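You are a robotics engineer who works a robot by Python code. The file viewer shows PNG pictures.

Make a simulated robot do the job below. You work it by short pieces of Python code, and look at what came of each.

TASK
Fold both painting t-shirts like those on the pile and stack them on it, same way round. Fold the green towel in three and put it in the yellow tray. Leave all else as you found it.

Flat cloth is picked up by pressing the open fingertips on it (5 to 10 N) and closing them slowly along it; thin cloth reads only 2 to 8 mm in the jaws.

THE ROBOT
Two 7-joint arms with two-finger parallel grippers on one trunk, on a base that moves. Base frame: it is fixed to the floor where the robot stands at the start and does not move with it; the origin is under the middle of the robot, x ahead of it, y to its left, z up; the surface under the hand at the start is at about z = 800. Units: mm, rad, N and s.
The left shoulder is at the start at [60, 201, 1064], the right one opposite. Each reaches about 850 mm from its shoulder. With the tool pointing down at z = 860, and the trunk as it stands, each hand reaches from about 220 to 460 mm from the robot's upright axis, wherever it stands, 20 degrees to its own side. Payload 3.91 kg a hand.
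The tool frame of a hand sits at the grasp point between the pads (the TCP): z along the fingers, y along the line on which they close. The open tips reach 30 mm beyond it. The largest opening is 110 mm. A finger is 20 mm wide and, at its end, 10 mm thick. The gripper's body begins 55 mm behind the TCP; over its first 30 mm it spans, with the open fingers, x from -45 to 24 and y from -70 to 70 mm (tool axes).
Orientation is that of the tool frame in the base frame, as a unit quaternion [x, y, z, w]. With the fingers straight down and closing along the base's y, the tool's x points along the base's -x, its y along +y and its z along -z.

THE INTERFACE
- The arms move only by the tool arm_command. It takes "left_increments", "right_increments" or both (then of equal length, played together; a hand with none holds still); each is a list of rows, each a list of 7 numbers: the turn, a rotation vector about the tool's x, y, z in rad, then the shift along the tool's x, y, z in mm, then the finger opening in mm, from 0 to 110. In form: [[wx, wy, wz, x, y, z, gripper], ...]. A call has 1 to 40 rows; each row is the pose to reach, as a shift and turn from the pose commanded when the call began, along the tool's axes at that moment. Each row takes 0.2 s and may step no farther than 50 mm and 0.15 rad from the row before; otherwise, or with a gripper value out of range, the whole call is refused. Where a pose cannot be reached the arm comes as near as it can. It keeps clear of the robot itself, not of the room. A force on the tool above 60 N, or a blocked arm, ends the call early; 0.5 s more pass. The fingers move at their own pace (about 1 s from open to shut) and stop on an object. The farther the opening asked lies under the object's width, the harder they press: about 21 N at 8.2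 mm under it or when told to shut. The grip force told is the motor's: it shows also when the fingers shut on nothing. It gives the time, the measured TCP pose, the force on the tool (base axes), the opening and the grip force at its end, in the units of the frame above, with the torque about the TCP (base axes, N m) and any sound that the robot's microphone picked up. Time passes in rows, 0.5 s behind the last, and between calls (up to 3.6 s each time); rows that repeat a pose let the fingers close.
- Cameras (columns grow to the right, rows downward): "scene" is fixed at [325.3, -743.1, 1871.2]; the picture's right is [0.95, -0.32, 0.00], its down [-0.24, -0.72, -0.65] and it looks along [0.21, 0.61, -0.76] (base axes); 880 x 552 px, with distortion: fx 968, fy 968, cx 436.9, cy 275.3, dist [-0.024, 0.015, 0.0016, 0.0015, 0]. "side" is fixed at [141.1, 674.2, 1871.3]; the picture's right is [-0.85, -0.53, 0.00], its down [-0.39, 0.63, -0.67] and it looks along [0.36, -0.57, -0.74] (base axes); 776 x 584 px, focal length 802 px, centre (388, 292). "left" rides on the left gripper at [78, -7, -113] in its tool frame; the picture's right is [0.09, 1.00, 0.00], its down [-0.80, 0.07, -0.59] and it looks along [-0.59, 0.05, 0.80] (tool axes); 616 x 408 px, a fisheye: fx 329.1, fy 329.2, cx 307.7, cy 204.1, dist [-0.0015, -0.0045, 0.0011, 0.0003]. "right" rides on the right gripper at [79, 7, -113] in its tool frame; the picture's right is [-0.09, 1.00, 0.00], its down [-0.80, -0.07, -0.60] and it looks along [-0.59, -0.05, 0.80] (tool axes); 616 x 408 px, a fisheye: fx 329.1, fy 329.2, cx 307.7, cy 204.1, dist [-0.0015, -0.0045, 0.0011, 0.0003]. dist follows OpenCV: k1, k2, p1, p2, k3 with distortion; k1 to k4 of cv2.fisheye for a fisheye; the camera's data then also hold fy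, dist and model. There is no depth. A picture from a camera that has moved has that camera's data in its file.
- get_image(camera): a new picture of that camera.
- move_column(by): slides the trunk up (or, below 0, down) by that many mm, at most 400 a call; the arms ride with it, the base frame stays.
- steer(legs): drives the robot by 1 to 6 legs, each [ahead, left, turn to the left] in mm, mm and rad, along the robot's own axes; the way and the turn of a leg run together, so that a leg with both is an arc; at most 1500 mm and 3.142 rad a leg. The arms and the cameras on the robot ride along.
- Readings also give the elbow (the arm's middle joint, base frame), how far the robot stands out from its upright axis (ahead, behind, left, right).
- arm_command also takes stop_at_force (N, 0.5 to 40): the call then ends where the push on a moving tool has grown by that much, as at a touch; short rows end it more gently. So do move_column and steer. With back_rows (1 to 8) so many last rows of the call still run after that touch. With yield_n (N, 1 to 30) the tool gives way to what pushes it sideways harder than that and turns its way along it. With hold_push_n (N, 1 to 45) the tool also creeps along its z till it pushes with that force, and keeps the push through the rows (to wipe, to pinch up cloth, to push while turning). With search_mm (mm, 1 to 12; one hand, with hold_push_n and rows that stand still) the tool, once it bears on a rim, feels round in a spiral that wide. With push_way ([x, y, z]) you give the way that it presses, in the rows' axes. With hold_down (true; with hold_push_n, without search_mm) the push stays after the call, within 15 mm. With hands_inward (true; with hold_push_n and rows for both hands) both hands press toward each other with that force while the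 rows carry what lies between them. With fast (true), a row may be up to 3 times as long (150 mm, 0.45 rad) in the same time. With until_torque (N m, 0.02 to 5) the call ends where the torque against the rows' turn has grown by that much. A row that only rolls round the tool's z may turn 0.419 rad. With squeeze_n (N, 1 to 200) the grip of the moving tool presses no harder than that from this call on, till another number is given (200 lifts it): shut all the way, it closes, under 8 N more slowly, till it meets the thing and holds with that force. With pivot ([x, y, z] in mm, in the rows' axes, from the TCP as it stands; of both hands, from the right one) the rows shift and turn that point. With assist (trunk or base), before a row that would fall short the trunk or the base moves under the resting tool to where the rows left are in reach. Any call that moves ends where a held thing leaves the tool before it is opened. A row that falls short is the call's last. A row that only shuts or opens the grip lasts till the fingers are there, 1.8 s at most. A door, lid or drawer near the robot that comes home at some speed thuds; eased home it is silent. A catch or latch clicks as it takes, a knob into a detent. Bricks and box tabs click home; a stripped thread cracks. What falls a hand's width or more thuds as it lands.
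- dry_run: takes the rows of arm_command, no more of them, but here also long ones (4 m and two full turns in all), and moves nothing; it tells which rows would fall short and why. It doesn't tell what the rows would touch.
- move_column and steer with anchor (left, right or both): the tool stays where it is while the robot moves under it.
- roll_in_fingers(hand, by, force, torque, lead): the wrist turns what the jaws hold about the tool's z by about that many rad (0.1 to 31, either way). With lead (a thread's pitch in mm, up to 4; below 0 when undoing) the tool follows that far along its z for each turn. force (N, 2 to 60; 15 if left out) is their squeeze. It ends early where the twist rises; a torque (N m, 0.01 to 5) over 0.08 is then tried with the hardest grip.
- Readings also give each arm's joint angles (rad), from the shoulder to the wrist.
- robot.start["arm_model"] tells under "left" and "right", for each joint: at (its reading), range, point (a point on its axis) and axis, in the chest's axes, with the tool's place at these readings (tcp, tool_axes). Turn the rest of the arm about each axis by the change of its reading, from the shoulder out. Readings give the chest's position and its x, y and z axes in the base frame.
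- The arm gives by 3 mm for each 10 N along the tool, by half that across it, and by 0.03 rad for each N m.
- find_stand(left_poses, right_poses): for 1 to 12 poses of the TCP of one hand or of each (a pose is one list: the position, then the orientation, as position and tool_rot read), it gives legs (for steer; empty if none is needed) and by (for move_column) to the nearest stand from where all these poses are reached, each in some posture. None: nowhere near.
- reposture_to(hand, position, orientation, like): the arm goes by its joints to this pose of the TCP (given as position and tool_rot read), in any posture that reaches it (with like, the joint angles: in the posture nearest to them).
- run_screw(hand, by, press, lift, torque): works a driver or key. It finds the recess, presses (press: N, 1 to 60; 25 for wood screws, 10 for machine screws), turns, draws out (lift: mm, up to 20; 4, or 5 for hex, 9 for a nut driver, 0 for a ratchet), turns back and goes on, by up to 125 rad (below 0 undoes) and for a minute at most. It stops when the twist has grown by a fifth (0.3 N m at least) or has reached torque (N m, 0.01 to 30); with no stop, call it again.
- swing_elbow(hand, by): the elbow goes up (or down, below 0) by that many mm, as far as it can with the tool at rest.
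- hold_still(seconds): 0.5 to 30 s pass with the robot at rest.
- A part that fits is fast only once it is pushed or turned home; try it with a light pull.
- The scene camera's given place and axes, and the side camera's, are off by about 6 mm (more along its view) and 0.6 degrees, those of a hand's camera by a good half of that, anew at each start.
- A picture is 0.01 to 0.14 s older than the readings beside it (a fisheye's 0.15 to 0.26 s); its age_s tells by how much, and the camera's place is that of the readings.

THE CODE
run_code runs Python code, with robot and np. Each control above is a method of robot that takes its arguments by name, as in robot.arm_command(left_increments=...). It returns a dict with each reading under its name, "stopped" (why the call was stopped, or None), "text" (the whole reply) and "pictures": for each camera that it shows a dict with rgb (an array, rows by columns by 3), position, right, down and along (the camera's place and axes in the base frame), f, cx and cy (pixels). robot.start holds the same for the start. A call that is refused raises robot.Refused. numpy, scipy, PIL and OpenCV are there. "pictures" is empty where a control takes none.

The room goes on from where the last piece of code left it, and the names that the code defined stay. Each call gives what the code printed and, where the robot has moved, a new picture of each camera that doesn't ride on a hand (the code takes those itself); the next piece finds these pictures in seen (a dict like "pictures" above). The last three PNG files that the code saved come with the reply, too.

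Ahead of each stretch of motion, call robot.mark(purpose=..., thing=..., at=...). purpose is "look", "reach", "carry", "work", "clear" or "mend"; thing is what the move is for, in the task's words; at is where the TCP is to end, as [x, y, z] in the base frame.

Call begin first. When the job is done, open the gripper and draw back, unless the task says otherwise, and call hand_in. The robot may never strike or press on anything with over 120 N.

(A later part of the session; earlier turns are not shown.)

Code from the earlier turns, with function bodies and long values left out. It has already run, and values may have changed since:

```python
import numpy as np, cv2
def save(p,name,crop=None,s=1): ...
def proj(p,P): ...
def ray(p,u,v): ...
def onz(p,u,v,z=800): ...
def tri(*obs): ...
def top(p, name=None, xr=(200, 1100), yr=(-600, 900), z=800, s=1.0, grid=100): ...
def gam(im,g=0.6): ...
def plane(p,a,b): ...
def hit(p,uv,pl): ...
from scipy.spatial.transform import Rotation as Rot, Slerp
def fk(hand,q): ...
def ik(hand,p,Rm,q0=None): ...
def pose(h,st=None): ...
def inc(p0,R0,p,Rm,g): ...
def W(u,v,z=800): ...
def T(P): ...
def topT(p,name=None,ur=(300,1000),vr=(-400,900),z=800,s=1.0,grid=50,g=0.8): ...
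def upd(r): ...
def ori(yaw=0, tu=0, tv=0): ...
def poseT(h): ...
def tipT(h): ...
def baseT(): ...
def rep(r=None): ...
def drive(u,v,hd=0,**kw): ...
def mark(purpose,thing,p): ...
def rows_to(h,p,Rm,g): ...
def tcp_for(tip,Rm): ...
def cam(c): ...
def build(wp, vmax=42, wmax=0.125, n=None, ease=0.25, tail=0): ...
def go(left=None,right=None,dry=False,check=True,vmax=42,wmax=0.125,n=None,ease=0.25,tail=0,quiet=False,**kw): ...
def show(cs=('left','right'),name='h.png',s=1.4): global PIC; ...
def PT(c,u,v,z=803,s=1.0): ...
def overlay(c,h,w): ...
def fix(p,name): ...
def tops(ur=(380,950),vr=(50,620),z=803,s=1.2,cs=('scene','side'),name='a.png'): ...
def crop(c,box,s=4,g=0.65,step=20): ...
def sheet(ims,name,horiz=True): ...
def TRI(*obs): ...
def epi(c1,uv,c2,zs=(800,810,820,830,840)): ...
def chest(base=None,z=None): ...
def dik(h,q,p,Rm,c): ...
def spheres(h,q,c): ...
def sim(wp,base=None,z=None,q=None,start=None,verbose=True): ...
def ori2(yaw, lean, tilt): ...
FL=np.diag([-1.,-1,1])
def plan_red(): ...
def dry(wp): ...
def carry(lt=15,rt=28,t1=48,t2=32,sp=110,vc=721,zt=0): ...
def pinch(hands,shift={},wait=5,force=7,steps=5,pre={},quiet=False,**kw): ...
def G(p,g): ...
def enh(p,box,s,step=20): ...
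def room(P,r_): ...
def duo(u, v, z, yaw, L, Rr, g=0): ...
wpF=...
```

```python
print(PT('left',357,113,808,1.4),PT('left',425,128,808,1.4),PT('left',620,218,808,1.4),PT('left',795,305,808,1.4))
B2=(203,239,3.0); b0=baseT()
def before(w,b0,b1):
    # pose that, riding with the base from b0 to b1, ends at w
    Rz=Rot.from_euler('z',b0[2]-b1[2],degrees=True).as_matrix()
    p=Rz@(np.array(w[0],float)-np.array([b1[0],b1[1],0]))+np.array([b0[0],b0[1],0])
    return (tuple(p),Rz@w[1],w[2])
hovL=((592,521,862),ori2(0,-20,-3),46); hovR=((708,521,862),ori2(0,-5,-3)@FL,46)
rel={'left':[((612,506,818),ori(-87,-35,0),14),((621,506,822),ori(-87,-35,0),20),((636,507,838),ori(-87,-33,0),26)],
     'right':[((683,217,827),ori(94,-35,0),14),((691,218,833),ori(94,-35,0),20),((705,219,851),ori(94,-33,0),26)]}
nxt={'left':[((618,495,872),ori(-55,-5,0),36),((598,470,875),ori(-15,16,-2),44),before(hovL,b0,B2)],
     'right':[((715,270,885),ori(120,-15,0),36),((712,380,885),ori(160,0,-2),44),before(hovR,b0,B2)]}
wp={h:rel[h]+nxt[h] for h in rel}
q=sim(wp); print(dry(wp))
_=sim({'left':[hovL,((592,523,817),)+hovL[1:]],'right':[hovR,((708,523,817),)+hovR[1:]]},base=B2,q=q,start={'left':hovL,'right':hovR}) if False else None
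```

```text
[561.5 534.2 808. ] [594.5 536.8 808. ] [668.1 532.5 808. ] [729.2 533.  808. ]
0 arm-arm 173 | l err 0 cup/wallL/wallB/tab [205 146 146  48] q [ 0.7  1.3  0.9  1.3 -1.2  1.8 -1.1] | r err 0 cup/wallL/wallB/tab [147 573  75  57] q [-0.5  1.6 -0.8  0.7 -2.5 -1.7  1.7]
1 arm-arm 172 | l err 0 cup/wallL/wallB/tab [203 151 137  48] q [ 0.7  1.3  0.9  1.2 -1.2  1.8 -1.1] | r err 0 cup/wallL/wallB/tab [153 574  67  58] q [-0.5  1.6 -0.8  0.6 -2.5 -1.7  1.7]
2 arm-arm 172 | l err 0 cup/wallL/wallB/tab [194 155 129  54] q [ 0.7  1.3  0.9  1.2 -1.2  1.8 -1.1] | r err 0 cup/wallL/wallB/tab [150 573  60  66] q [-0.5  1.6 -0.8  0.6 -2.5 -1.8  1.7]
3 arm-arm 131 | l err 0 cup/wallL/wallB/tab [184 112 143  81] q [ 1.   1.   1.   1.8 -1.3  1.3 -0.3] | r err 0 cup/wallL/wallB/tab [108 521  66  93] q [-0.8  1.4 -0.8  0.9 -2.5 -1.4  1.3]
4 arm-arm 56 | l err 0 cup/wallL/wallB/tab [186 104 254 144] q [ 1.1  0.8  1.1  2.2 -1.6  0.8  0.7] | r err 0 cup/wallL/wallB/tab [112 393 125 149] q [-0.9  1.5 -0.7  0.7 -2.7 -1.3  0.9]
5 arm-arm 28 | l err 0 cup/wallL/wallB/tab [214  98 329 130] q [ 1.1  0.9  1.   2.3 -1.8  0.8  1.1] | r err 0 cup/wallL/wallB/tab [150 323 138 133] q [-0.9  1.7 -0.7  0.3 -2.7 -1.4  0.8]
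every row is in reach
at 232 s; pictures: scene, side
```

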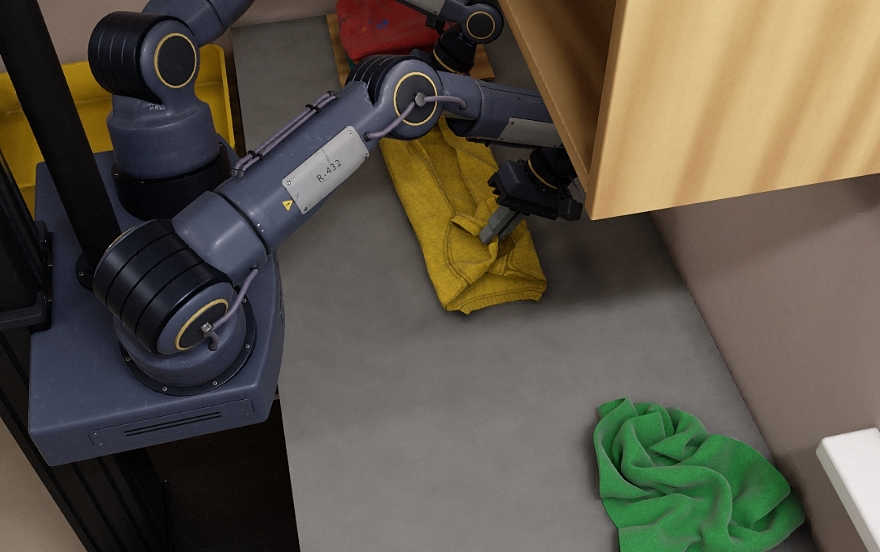

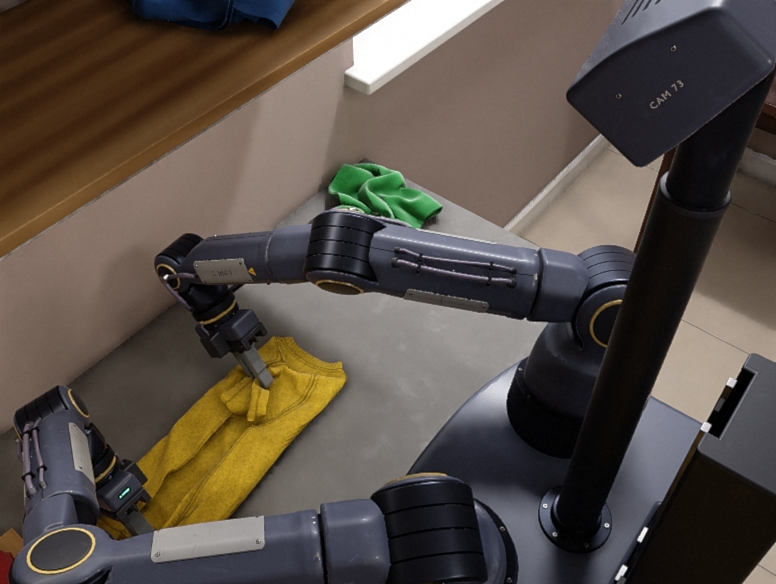

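```python
hovL=((589,521,862),ori2(0,-20,-3),46); hovR=((703,521,862),ori2(0,-5,-3)@FL,46)
nxt['left'][-1]=before(hovL,b0,B2); nxt['right'][-1]=before(hovR,b0,B2)
mark('clear','yellow painting t-shirt',(670,363,845))
r=go(**rel,vmax=12,n=7,quiet=True)
mark('reach','yellow painting t-shirt',(646,521,862))
r=go(**nxt)
tops(ur=(340,950),vr=(-100,620),z=803,s=1.1) if show() is None else None
```

```text
> left joints allow a turn about the tool's z of: [5.411, -1.92]
  > right joints allow a turn about the tool's z of: [2.269, -3.84]
left tcp [580.1 453.9 890.2] tip [590.1 452.1 862. ] z [ 0.33 -0.06 -0.94] F [-0.5  0.8 -0.4] w 44.3 0.0 q [ 1.05  0.74  0.9   2.28 -1.8   0.67  1.16] elb [ 359.  656. 1279.]
right tcp [701.5 450.2 892.2] tip [703.9 448.6 862.3] z [ 0.08 -0.05 -1.  ] F [ 0.  -0.1  0.1] w 45.0 0.0 q [-0.94  1.74 -0.91  0.37 -2.53 -1.38  0.77] elb [ 452.  256. 1150.]
t 238.8 base [195.3 182.5   1.2] chest z 1110.9 out [600.0, 290.0, 560.0, 300.0]
at 239 s; pictures: scene, side, h.png, a.png
```

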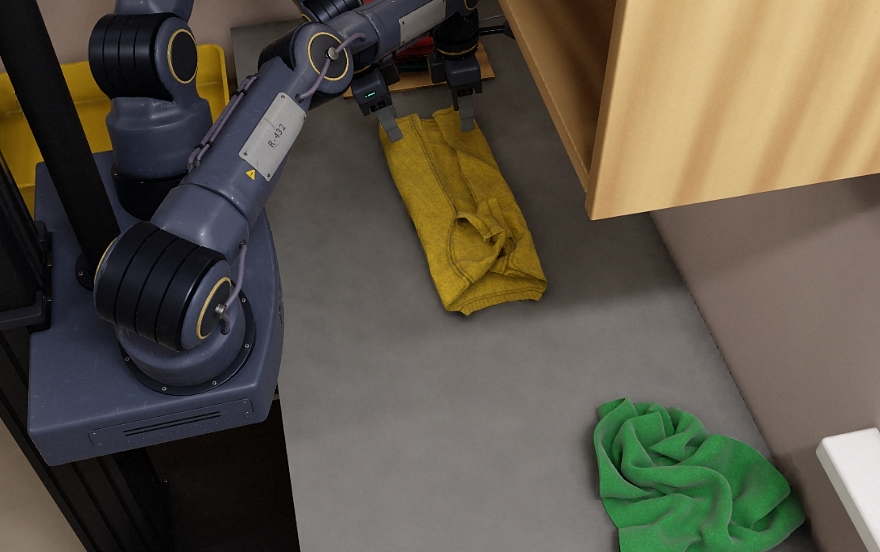

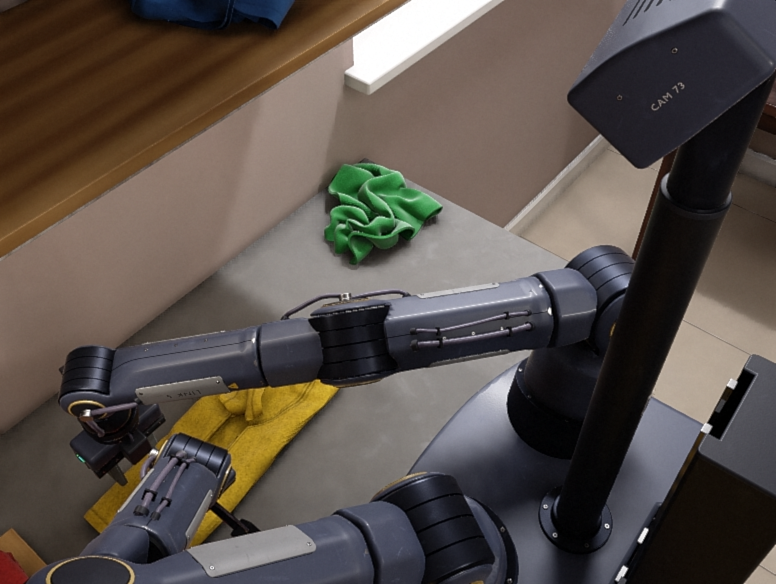

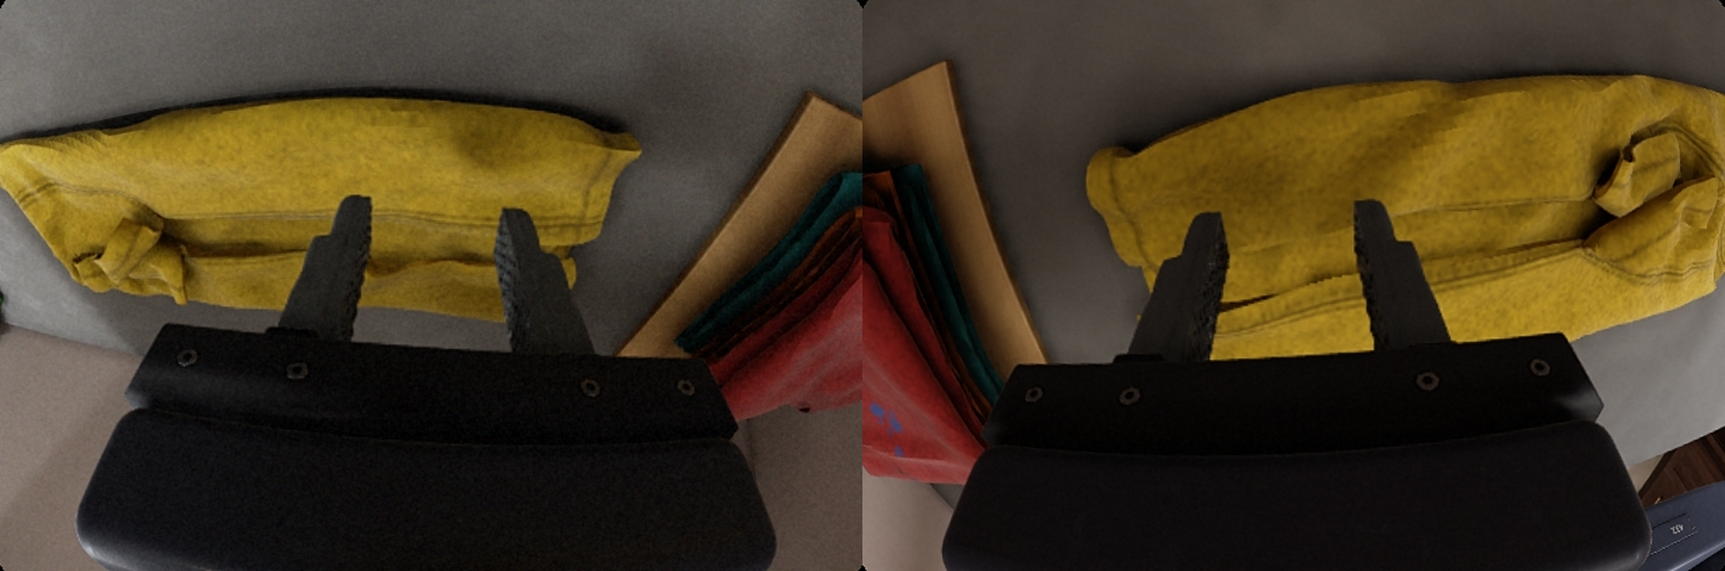

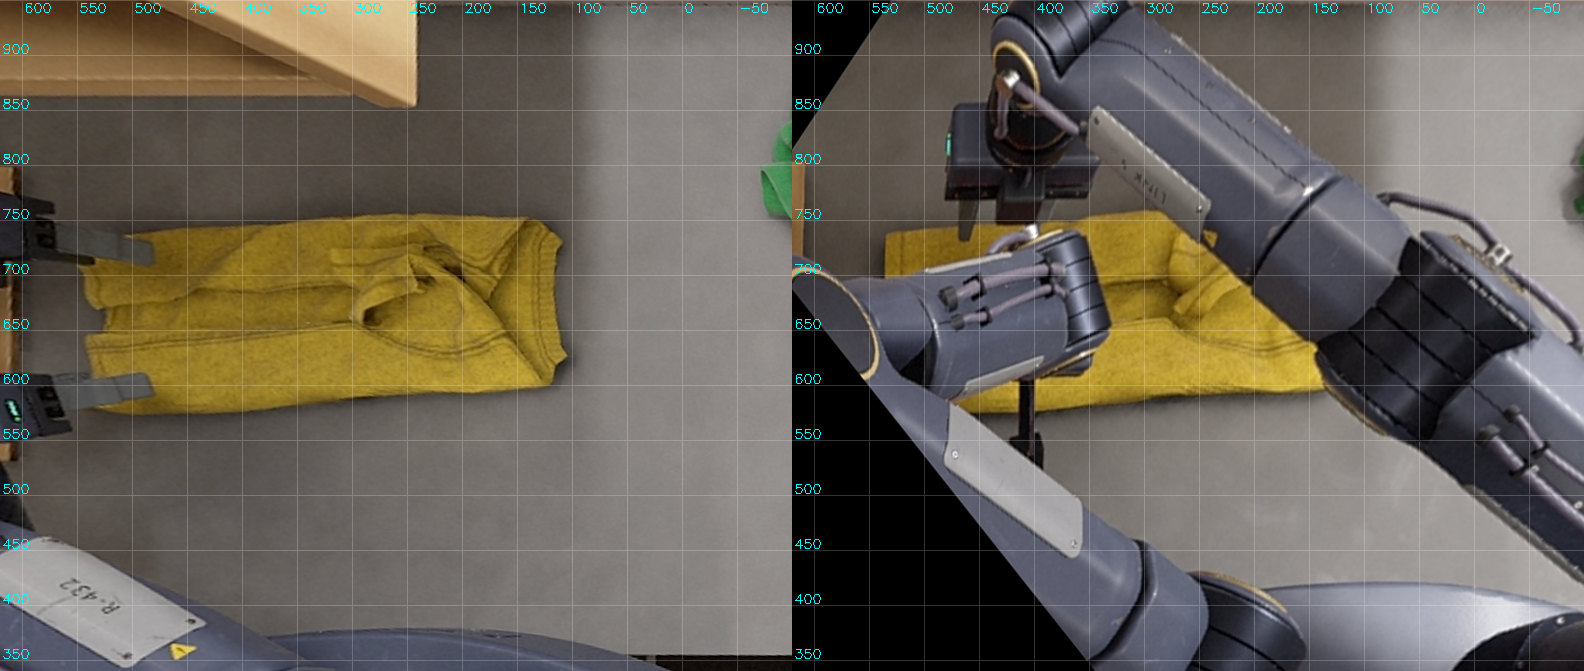

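```python
r=drive(*B2)
show()
sheet([topT(PIC['left'],None,(520,780),(430,640),806,2.6),topT(PIC['right'],None,(520,780),(430,640),806,2.6)],'a.png')
```

```text
left tcp [579.  523.1 890.2] tip [589.1 521.7 862. ] z [ 0.34 -0.05 -0.94] F [-0.2  0.3 -0.1] w 44.3 0.1 q [ 1.05  0.74  0.9   2.28 -1.8   0.67  1.16] elb [ 353.  717. 1279.]
right tcp [700.4 523.2 892. ] tip [703.1 521.7 862.2] z [ 0.09 -0.05 -0.99] F [-0.2 -0.2  0.3] w 45.0 0.0 q [-0.95  1.73 -0.91  0.39 -2.53 -1.36  0.76] elb [ 455.  322. 1153.]
t 240.3 base [202.4 238.9   2.9] chest z 1110.9 out [600.0, 290.0, 560.0, 300.0]
at 240 s; pictures: scene, side, h.png, a.png
```

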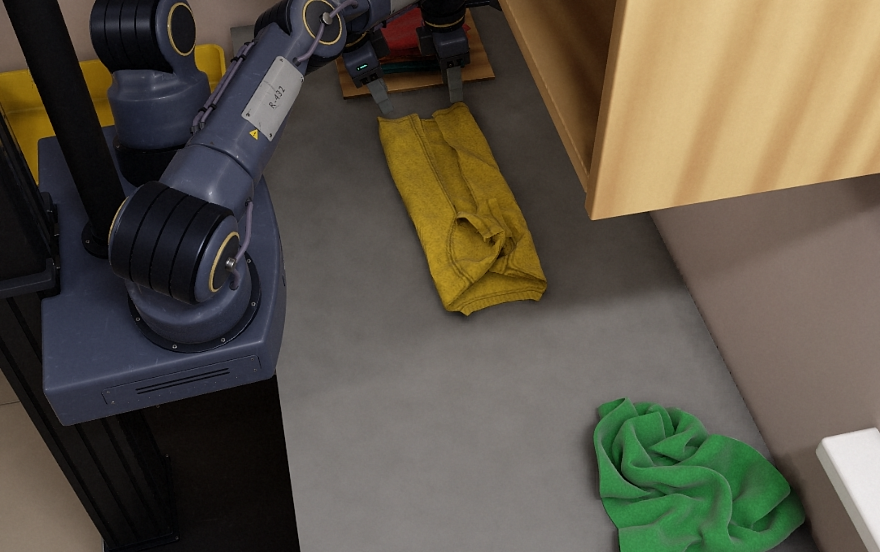

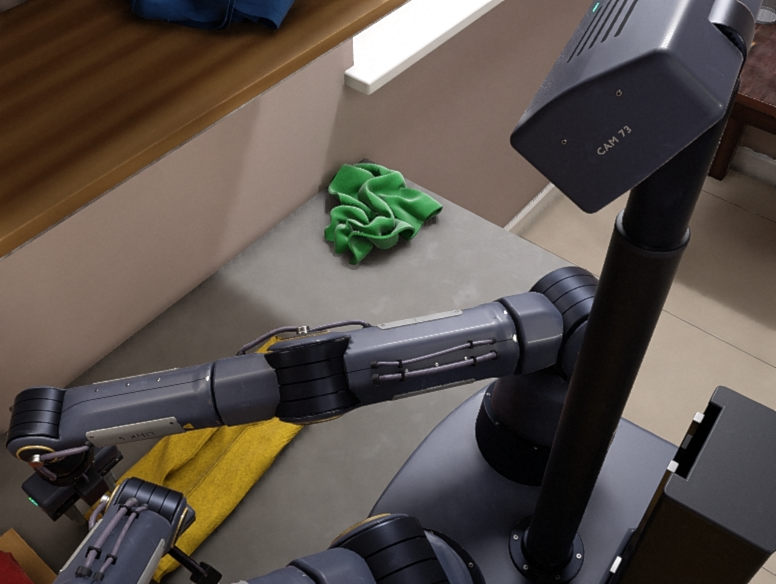

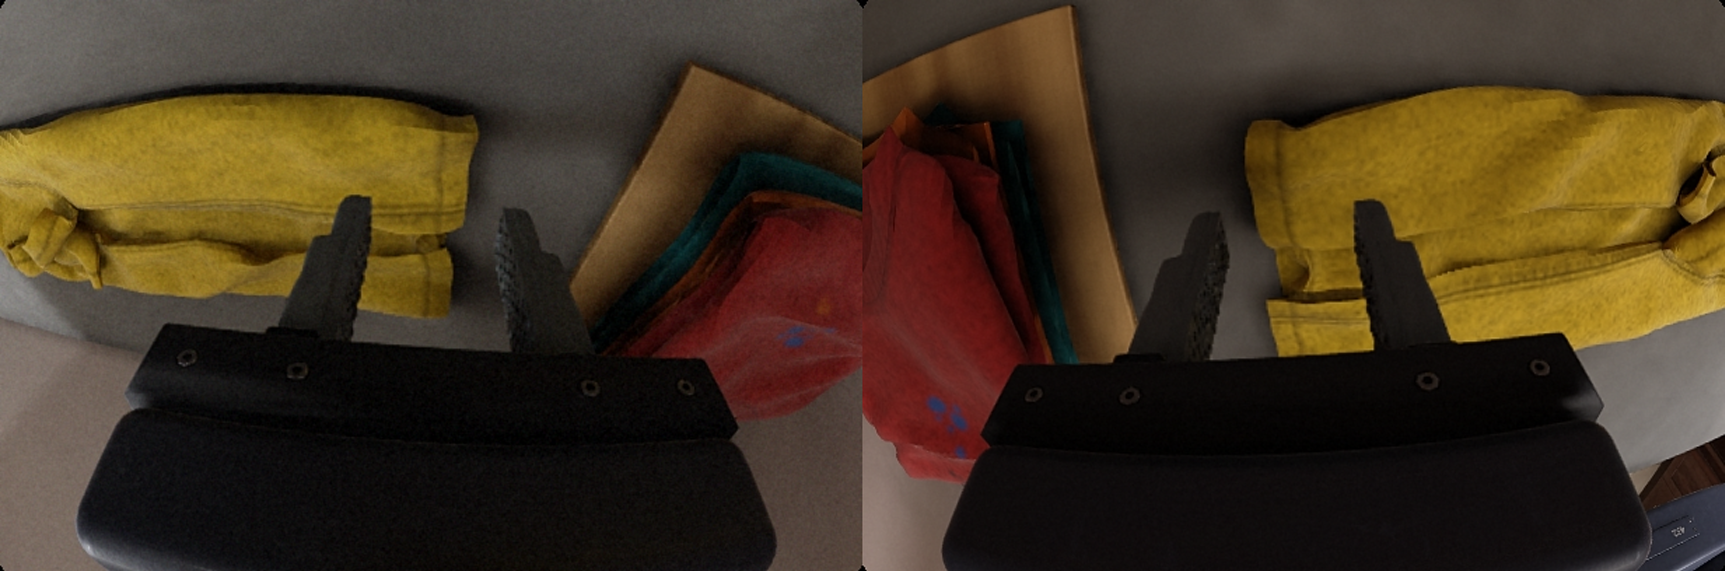

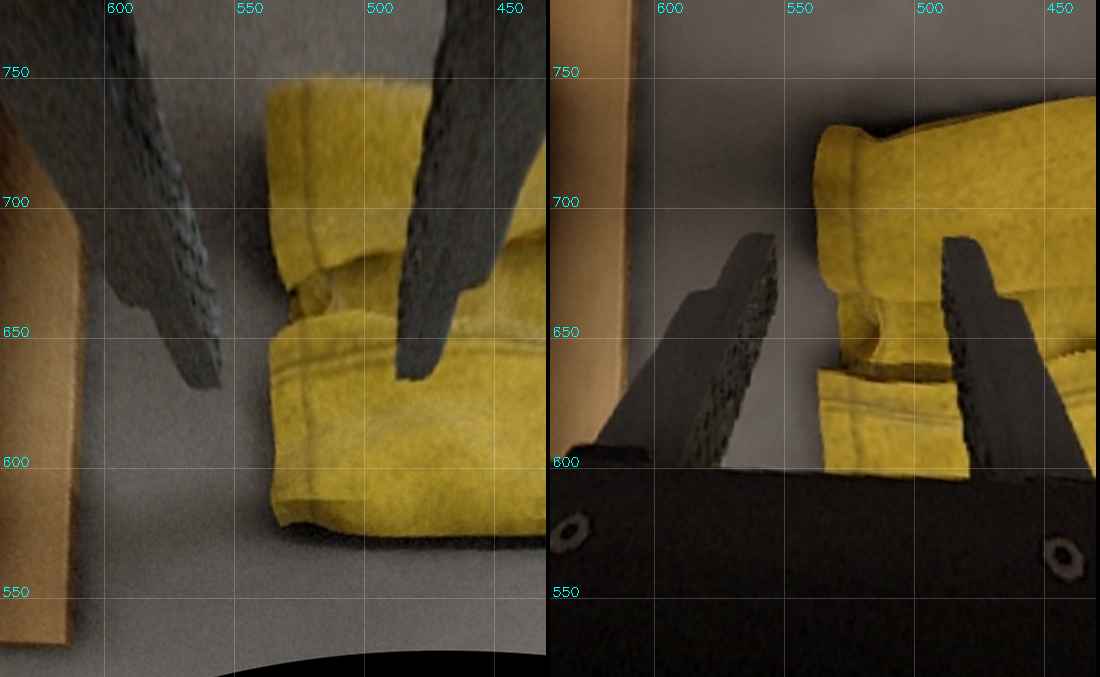

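```python
mark('reach','yellow painting t-shirt',(651,507,803))
r=go(left=[((595,523,822),ori2(0,-20,-3),46)],right=[((707,524,822),ori2(0,-6,-3)@FL,46)],quiet=True)
if r is not None:
    r=pinch(['left','right'],shift={'left':(0,-16,0),'right':(0,-16,0)},wait=6)
show()
```

```text
> left joints allow a turn about the tool's z of: [5.411, -2.443]
  > right joints allow a turn about the tool's z of: [2.269, -3.665]
left tcp [591.1 508.5 835.1] tip [601.3 507.2 806.9] z [ 0.34 -0.05 -0.94] F [-1.3  4.8  8.4] w 4.7 6.6 q [ 0.98  0.96  0.8   2.22 -2.07  0.76  1.32] elb [ 392.  733. 1213.]
right tcp [705.2 510.3 834.1] tip [708.5 509.1 804.3] z [ 0.11 -0.04 -0.99] F [-0.4  2.   7.2] w 4.3 21.5 q [-0.94  1.8  -0.91  0.47 -2.5  -1.22  0.72] elb [ 453.  326. 1131.]
t 244.6 base [202.4 238.9   2.9] chest z 1111.0 out [600.0, 290.0, 570.0, 300.0]
at 245 s; pictures: scene, side, h.png
```

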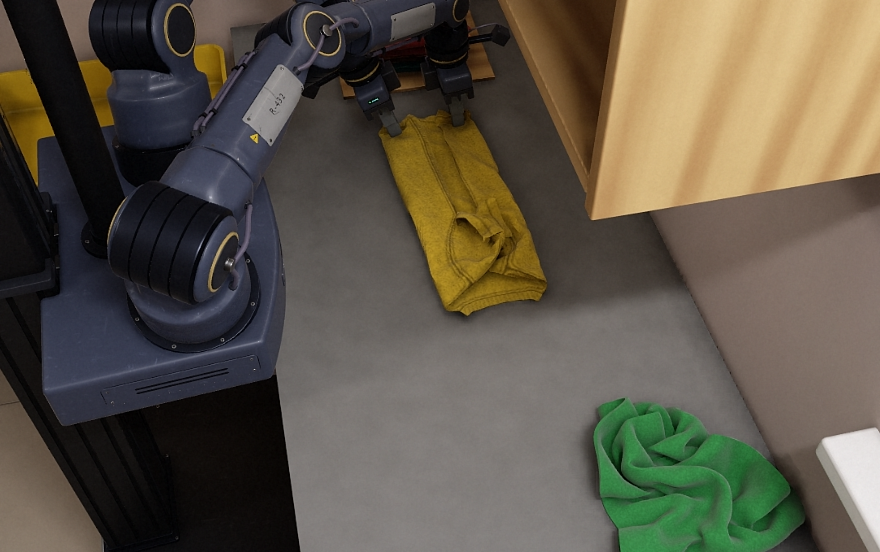

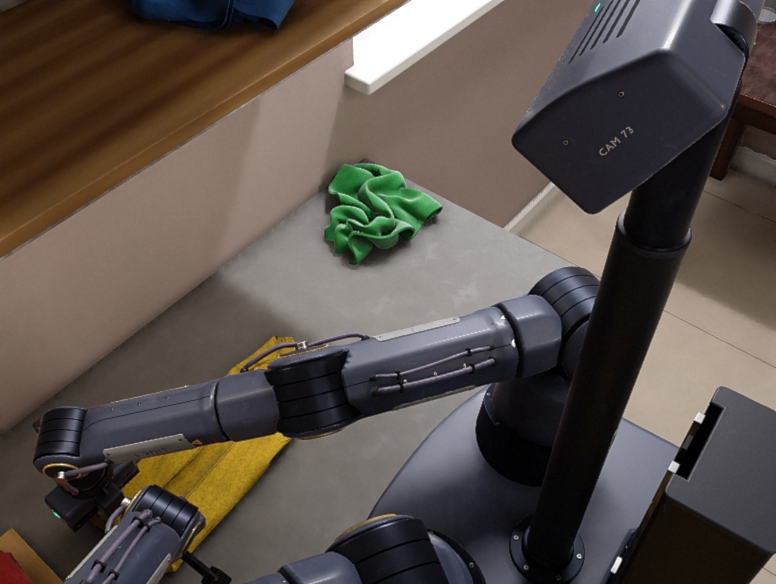

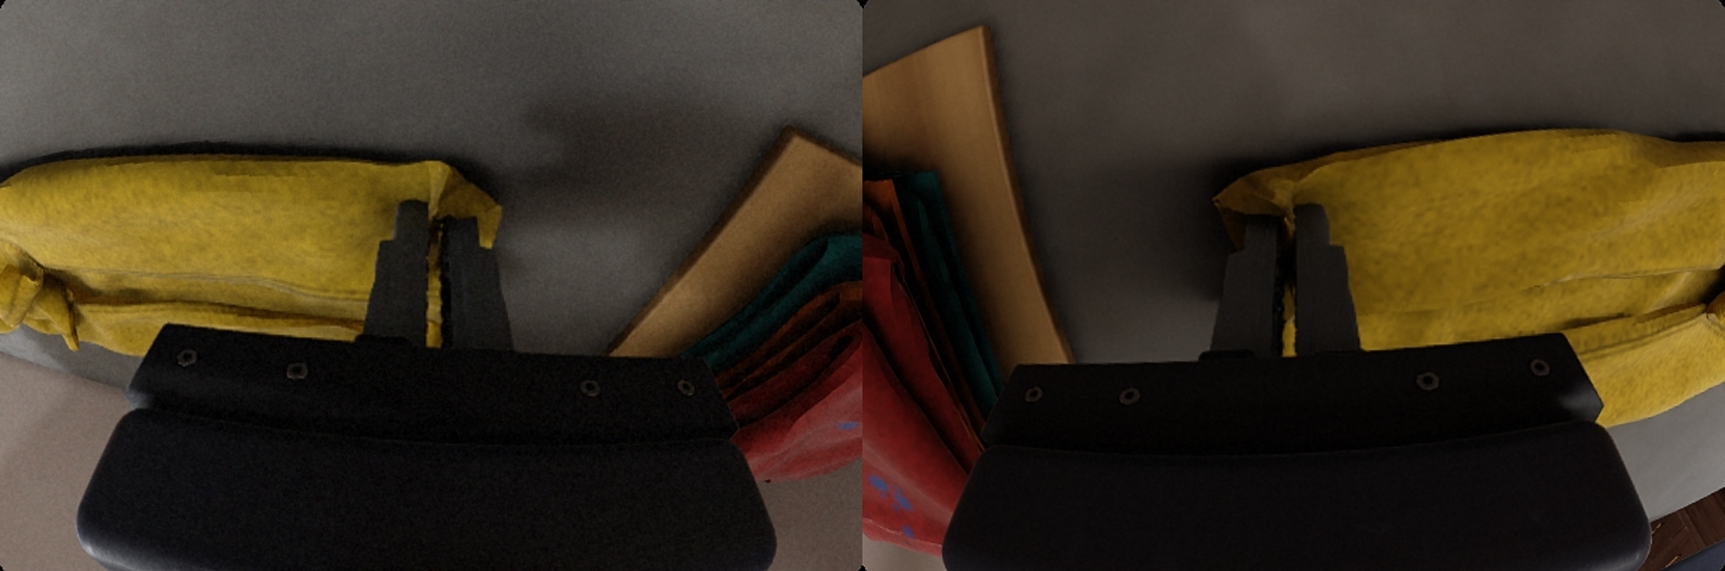

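```python
arc=[(507,816,0,-3),(491,874,.06,0),(432,937,.22,5),(329,966,.5,12),(226,944,.79,19),(168,888,.95,24),(150,834,1,26)]
wpC={'left':[((601+19*s,v-3*s,z),ori2(2.5*s,-20,t),0) for v,z,s,t in arc],
     'right':[((708+19*s,v+1+3*s,z),ori2(2.5*s,-6,t)@FL,0) for v,z,s,t in arc]}
_=sim(wpC); print(dry(wpC))
mark('work','yellow painting t-shirt',(673,150,834))
r=go(**wpC,vmax=30,squeeze_n=30)
show()
tops(ur=(480,850),vr=(30,450),z=815,s=1.8)
```

```text
0 arm-arm 12 | l err 0 cup/wallL/wallB/tab [196  46 336  78] q [ 1.   0.9  0.8  2.2 -2.   0.7  1.3] | r err 0 cup/wallL/wallB/tab [214 263 152  78] q [-0.9  1.8 -0.9  0.4 -2.5 -1.3  0.7]
1 arm-arm 3 | l err 0 cup/wallL/wallB/tab [172  50 335  91] q [ 0.9  0.8  0.9  2.3 -1.8  0.8  1.3] | r err 0 cup/wallL/wallB/tab [176 266 151  94] q [-1.   1.6 -0.9  0.7 -2.5 -1.2  0.6]
2 arm-arm -12 | l err 0 cup/wallL/wallB/tab [130  78 332 151] q [ 0.6  0.7  1.   2.3 -1.6  1.   1.4] | r err 0 cup/wallL/wallB/tab [114 293 148 154] q [-1.1  1.4 -0.9  1.1 -2.5 -1.1  0.4]
3 arm-arm -13 | l err 0 cup/wallL/wallB/tab [ 56 128 326 206] q [ 0.1  0.9  1.   2.1 -1.4  1.4  1.6] | r err 0 cup/wallL/wallB/tab [ 70 368 142 208] q [-1.   1.1 -0.9  1.4 -2.4 -0.9  0.1]
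4 arm-arm -5 | l err 0 cup/wallL/wallB/tab [ 41 231 319 194] q [-0.2  1.1  0.9  1.8 -1.4  1.5  1.7] | r err 0 cup/wallL/wallB/tab [ 54 484 135 197] q [-0.7  0.9 -0.8  1.6 -2.3 -0.8 -0.3]
5 arm-arm 16 | l err 0 cup/wallL/wallB/tab [ 50 337 313 132] q [-0.4  1.4  0.8  1.5 -1.5  1.6  1.7] | r err 0 cup/wallL/wallB/tab [ 31 594 131 134] q [-0.5  0.9 -0.7  1.7 -2.2 -0.8 -0.6]
6 arm-arm 18 | l err 0 cup/wallL/wallB/tab [ 92 337 312  75] q [-0.5  1.5  0.7  1.4 -1.5  1.6  1.7] | r err 0 cup/wallL/wallB/tab [ 19 656 130  77] q [-0.3  1.  -0.6  1.7 -2.1 -0.7 -0.8]
every row is in reach
  > left joints allow a turn about the tool's z of: [4.538, -1.222]
  > right joints allow a turn about the tool's z of: [3.84, -2.618]
left tcp [610.3 133.5 857.9] tip [620.  146.1 832.5] z [ 0.32  0.42 -0.85] F [-0.3  1.   0. ] w 4.0 4.5 q [-0.48  1.51  0.68  1.42 -1.53  1.54  1.69] elb [ 560.  319. 1185.]
right tcp [723.8 138.5 860.8] tip [726.4 151.5 833.9] z [ 0.09  0.43 -0.9 ] F [-0.  -0.6  0. ] w 4.0 20.4 q [-0.32  1.   -0.56  1.68 -2.13 -0.68 -0.82] elb [ 544.   74. 1313.]
t 250.4 base [202.4 238.8   2.9] chest z 1111.1 out [600.0, 290.0, 300.0, 290.0]
at 251 s; pictures: scene, side, h.png, a.png
```

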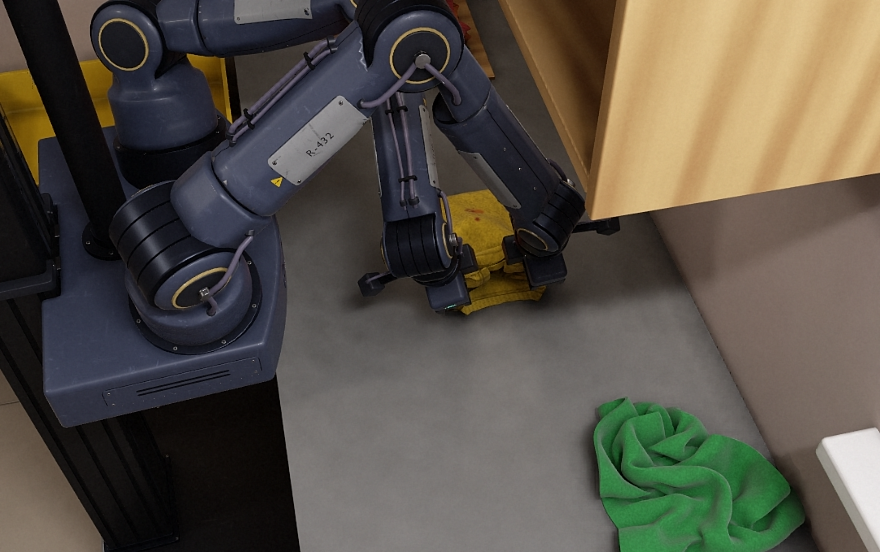

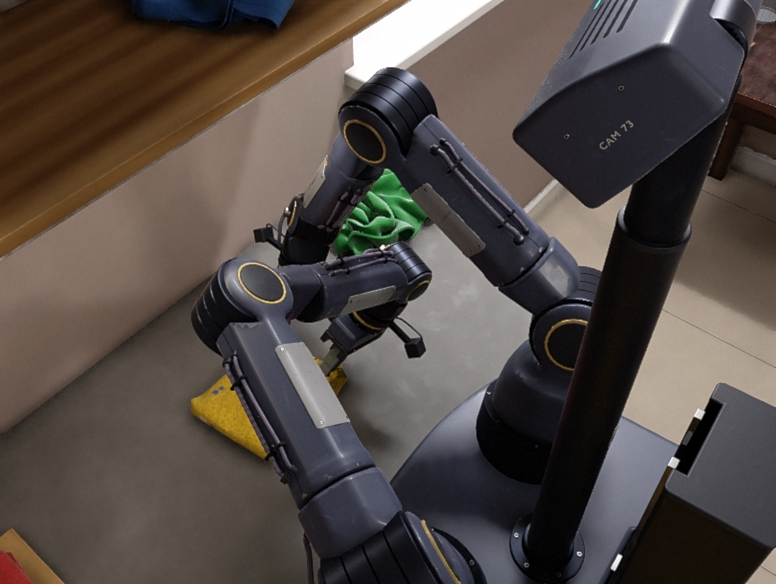

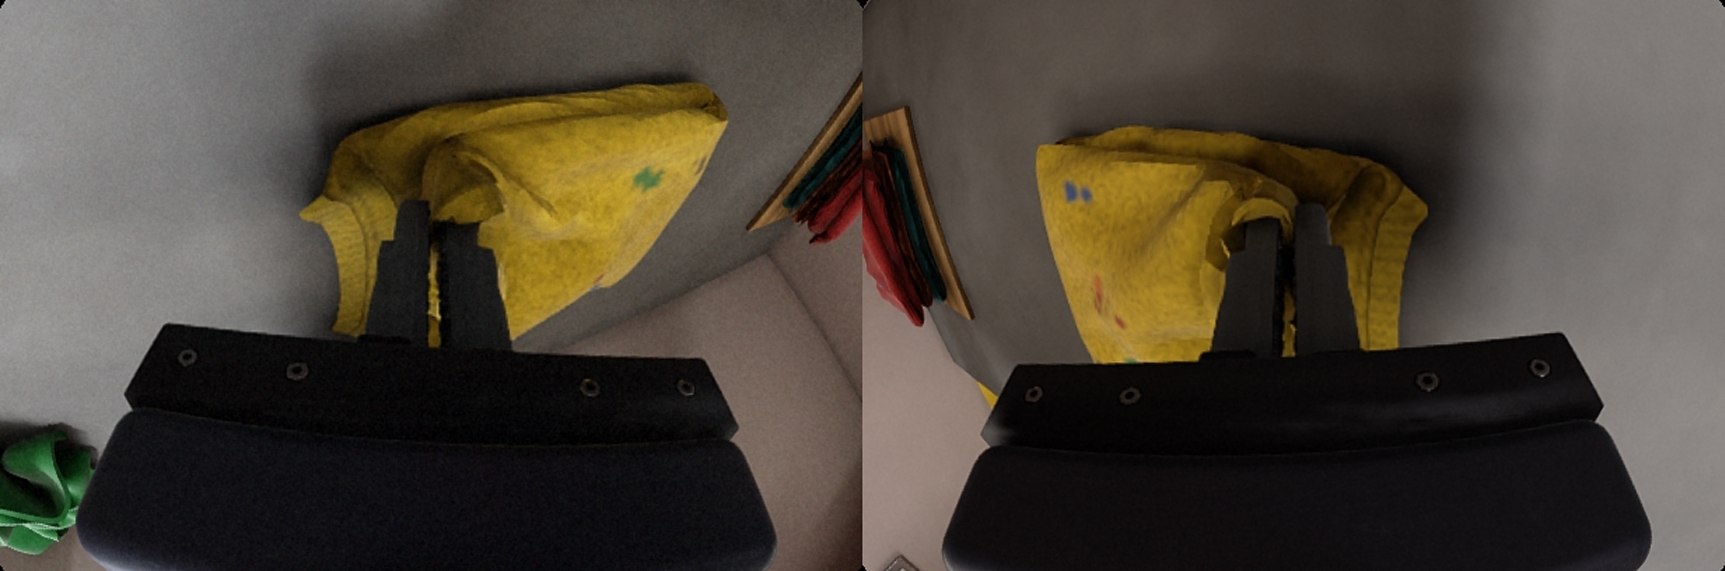

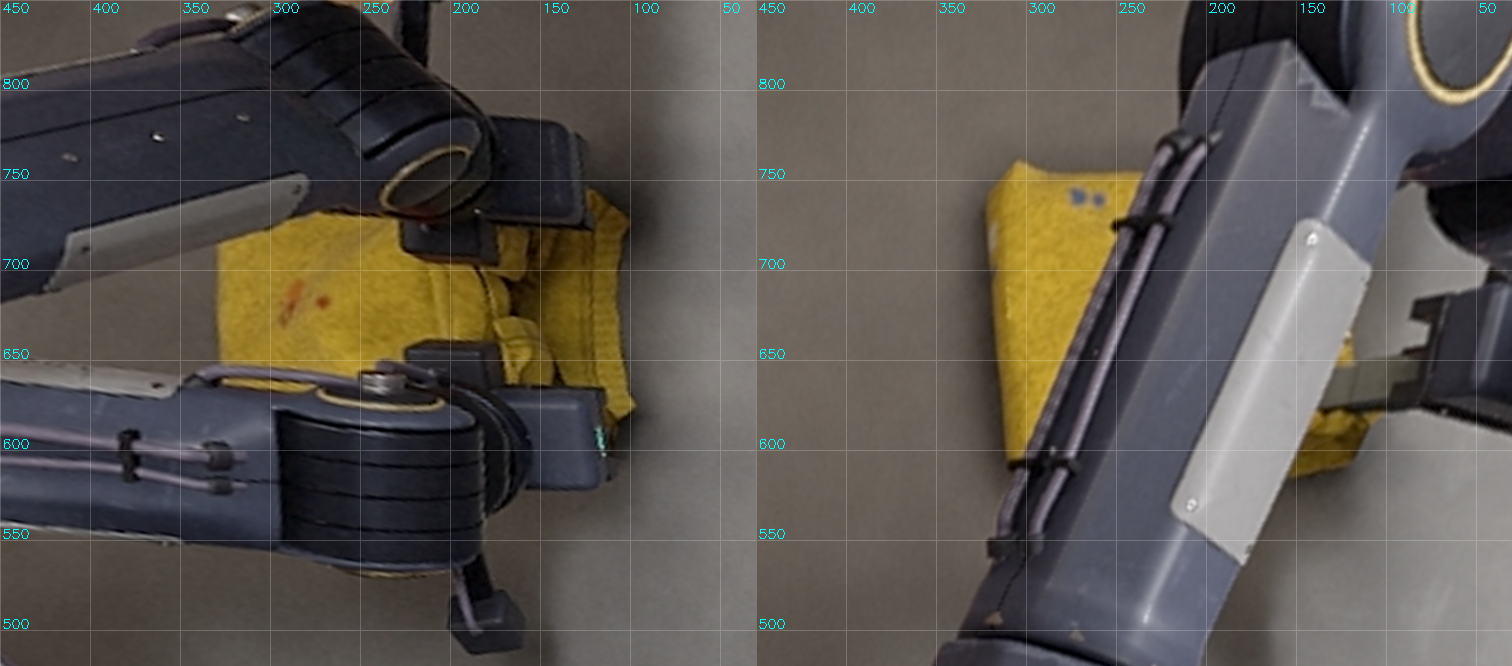

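```python
rel={'left':[((620,144,829),ori2(2.5,-20,26),14),((620,134,831),ori2(2.5,-20,24),20),((619,118,845),ori2(2.5,-20,16),26)],
     'right':[((727,150,829),ori2(2.5,-5,25)@FL,14),((727,140,831),ori2(2.5,-3,22)@FL,20),((727,124,845),ori2(2.5,2,14)@FL,26)]}
nxt={'left':[((617,160,878),ori2(2.5,-10,5),40),((614,270,880),ori2(3,10,-5),52),((613,304,858),ori2(3,15,-7),52)],
     'right':[((726,166,878),ori2(2.5,12,4)@FL,40),((724,276,880),ori2(3,26,-5)@FL,52),((723,310,858),ori2(3,29,-7)@FL,52)]}
wp={h:rel[h]+nxt[h] for h in rel}
q=sim(wp); print(dry(wp))
```

```text
0 arm-arm 18 | l err 0 cup/wallL/wallB/tab [122 337 314  70] q [-0.5  1.5  0.7  1.4 -1.5  1.5  1.7] | r err 0 cup/wallL/wallB/tab [ 19 676 127  74] q [-0.3  1.  -0.6  1.6 -2.2 -0.7 -0.8]
1 arm-arm 21 | l err 0 cup/wallL/wallB/tab [127 337 314  71] q [-0.5  1.5  0.7  1.4 -1.5  1.5  1.7] | r err 0 cup/wallL/wallB/tab [ 21 678 122  75] q [-0.4  1.1 -0.6  1.6 -2.2 -0.8 -0.7]
2 arm-arm 27 | l err 0 cup/wallL/wallB/tab [114 337 311  78] q [-0.4  1.5  0.7  1.4 -1.5  1.4  1.7] | r err 0 cup/wallL/wallB/tab [ 23 652 110  84] q [-0.5  1.1 -0.8  1.5 -2.4 -0.9 -0.5]
3 arm-arm 8 | l err 0 cup/wallL/wallB/tab [ 92 337 293 106] q [-0.2  1.3  0.9  1.6 -1.4  1.3  1.7] | r err 0 cup/wallL/wallB/tab [ 31 592  89 112] q [-0.6  1.2 -0.9  1.3 -2.5 -1.2 -0.2]
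4 arm-arm -49 | l err 0 cup/wallL/wallB/tab [ 93 201 239 147] q [ 0.3  1.2  1.   1.7 -1.2  1.3  1.2] | r err 0 cup/wallL/wallB/tab [ 57 490  64 142] q [-0.6  1.5 -0.9  0.7 -2.6 -1.7  0.2]
5 arm-arm -50 | l err 0 cup/wallL/wallB/tab [128 172 221 120] q [ 0.4  1.3  1.   1.7 -1.1  1.3  1.1] | r err 0 cup/wallL/wallB/tab [123 453  58 116] q [-0.5  1.7 -0.8  0.4 -2.5 -1.8  0.4]
left hand would fall short: row 5 (row 5: the arm would meet the other arm; short by 21.0 mm and 0.07 rad; another posture of the arm reaches the last pose; with assist the robot looks for a place from which the rows are in reach)
right hand would fall short: row 5, 6 (row 5: the arm would meet the other arm; short by 20.0 mm and 0.052 rad; no clear posture reaches the last pose from here; it does with the base 100.0 mm ahead and 0.0 to the left; it does with the tool turned by [0.157, -0.209, -0.07] rad about the base axes; with assist the robot looks for a place from which the rows are in reach)
at 251 s; pictures: scene, side
```

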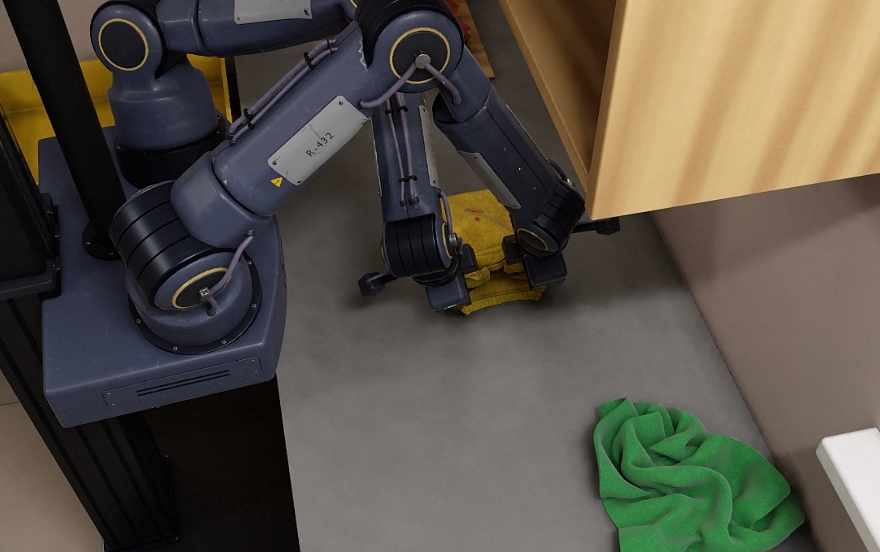

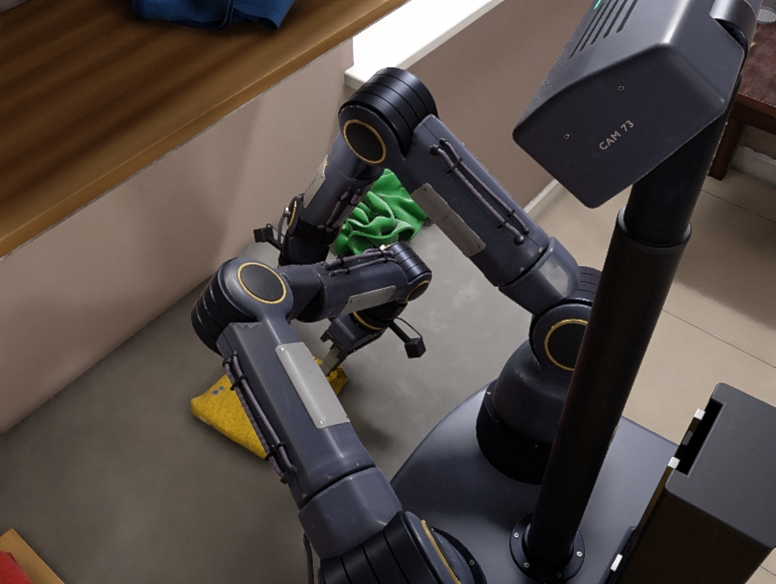

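```python
def mk(lt,rt,tl=-7):
    return {'left':[((617,160,878),ori2(2.5,-14,5),40),((614,270,878),ori2(3,lt-6,-4),52),((613,304,856),ori2(3,lt,tl),52),((613,304,820),ori2(3,lt,tl),52)],
     'right':[((726,166,878),ori2(2.5,10,4)@FL,40),((724,276,878),ori2(3,rt-3,-4)@FL,52),((723,310,856),ori2(3,rt,tl)@FL,52),((723,310,820),ori2(3,rt,tl)@FL,52)]}
for lt,rt in [(12,26),(8,24),(5,22),(0,18),(-5,12)]:
    n_=mk(lt,rt); wp={h:rel[h]+n_[h] for h in rel}
    print(lt,rt,dry(wp)[:300])
    import io,contextlib
    f=io.StringIO()
    with contextlib.redirect_stdout(f): sim(wp)
    print([l.split('|')[0] for l in f.getvalue().splitlines()])
```

```text
12 26 right hand would fall short: row 5, 6, 7 (row 5: the arm would meet the other arm; short by 4.0 mm and 0.0 rad; the last pose is in reach with the trunk moved by -100.0 mm; with assist the robot looks for a place from which the rows are in reach)
['0 arm-arm 18 ', '1 arm-arm 21 ', '2 arm-arm 27 ', '3 arm-arm 13 ', '4 arm-arm -43 ', '5 arm-arm -46 ', '6 arm-arm -44 ']
8 24 right hand would fall short: row 6 (row 6: the arm would meet the other arm; short by 13.0 mm and 0.017 rad; the last pose is in reach with the trunk moved by -100.0 mm; with assist the robot looks for a place from which the rows are in reach)
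['0 arm-arm 18 ', '1 arm-arm 21 ', '2 arm-arm 27 ', '3 arm-arm 13 ', '4 arm-arm -35 ', '5 arm-arm -40 ', '6 arm-arm -39 ']
5 22 right hand would fall short: row 6 (row 6: the arm would meet the other arm; short by 14.0 mm and 0.017 rad; the last pose is in reach with the trunk moved by -100.0 mm; with assist the robot looks for a place from which the rows are in reach)
['0 arm-arm 18 ', '1 arm-arm 21 ', '2 arm-arm 27 ', '3 arm-arm 13 ', '4 arm-arm -30 ', '5 arm-arm -36 ', '6 arm-arm -35 ']
0 18 every row is in reach
['0 arm-arm 18 ', '1 arm-arm 21 ', '2 arm-arm 27 ', '3 arm-arm 13 ', '4 arm-arm -19 ', '5 arm-arm -29 ', '6 arm-arm -28 ']
-5 12 left hand would fall short: row 6 (row 6: the arm would meet the other arm; short by 12.0 mm and 0.035 rad; another posture of the arm reaches the last pose; with assist the robot looks for a place from which the rows are in reach)
['0 arm-arm 18 ', '1 arm-arm 21 ', '2 arm-arm 27 ', '3 arm-arm 13 ', '4 arm-arm -9 ', '5 arm-arm -23 ', '6 arm-arm -22 ']
at 251 s; pictures: scene, side
```

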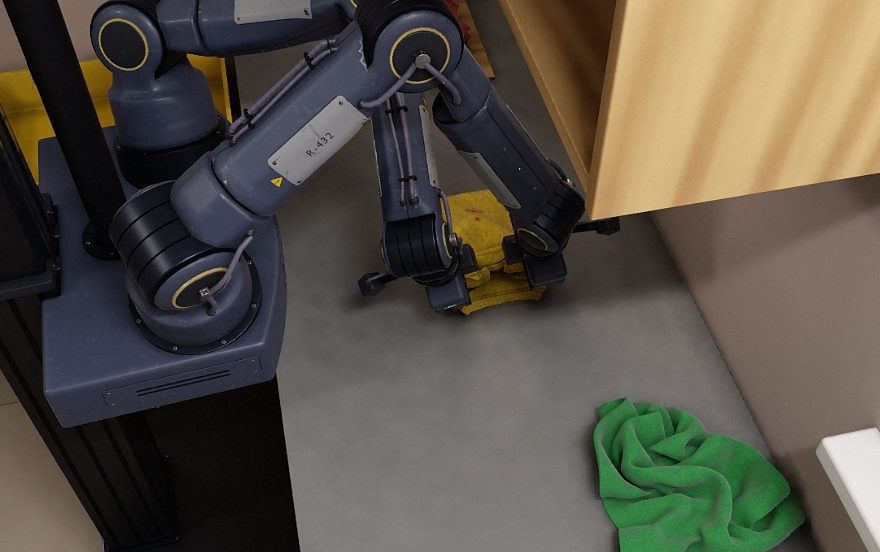

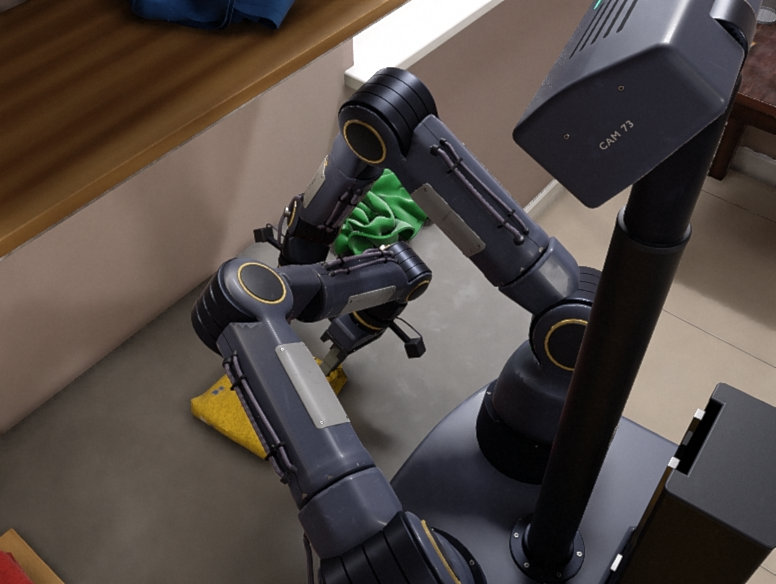

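```python
def mk(lt,rt,tl,tr,ul=612,ur=724):
    return {'left':[((617,165,878),ori2(2.5,-14,2),40),((ul+1,275,878),ori2(3,lt-7,tl),52),((ul,304,850),ori2(3,lt-1,tl),52),((ul,304,820),ori2(3,lt,tl),52),((ul+1,285,806),ori2(3,lt,tl),52)],
     'right':[((726,160,878),ori2(2.5,10,6)@FL,40),((ur+1,268,878),ori2(3,rt-2,tr+3)@FL,52),((ur,310,850),ori2(3,rt,tr)@FL,52),((ur,310,820),ori2(3,rt,tr)@FL,52),((ur+1,291,806),ori2(3,rt,tr)@FL,52)]}
for a in [(12,26,-10,-4),(8,24,-10,-4),(5,22,-9,-4),(2,20,-8,-5)]:
    n_=mk(*a); wp={h:rel[h]+n_[h] for h in rel}
    print(a,dry(wp)[:200])
```

```text
(12, 26, -10, -4) left hand would fall short: row 6 (row 6: the arm would meet the other arm; short by 11.0 mm and 0.035 rad; another posture of the arm reaches the last pose; with assist the robot looks for a place fr
(8, 24, -10, -4) left hand would fall short: row 6 (row 6: the arm would meet the other arm; short by 11.0 mm and 0.035 rad; another posture of the arm reaches the last pose; with assist the robot looks for a place fr
(5, 22, -9, -4) left hand would fall short: row 6 (row 6: the arm would meet the other arm; short by 11.0 mm and 0.035 rad; another posture of the arm reaches the last pose; with assist the robot looks for a place fr
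(2, 20, -8, -5) left hand would fall short: row 6 (row 6: the arm would meet the other arm; short by 11.0 mm and 0.035 rad; another posture of the arm reaches the last pose; with assist the robot looks for a place fr
at 251 s; pictures: scene, side
```

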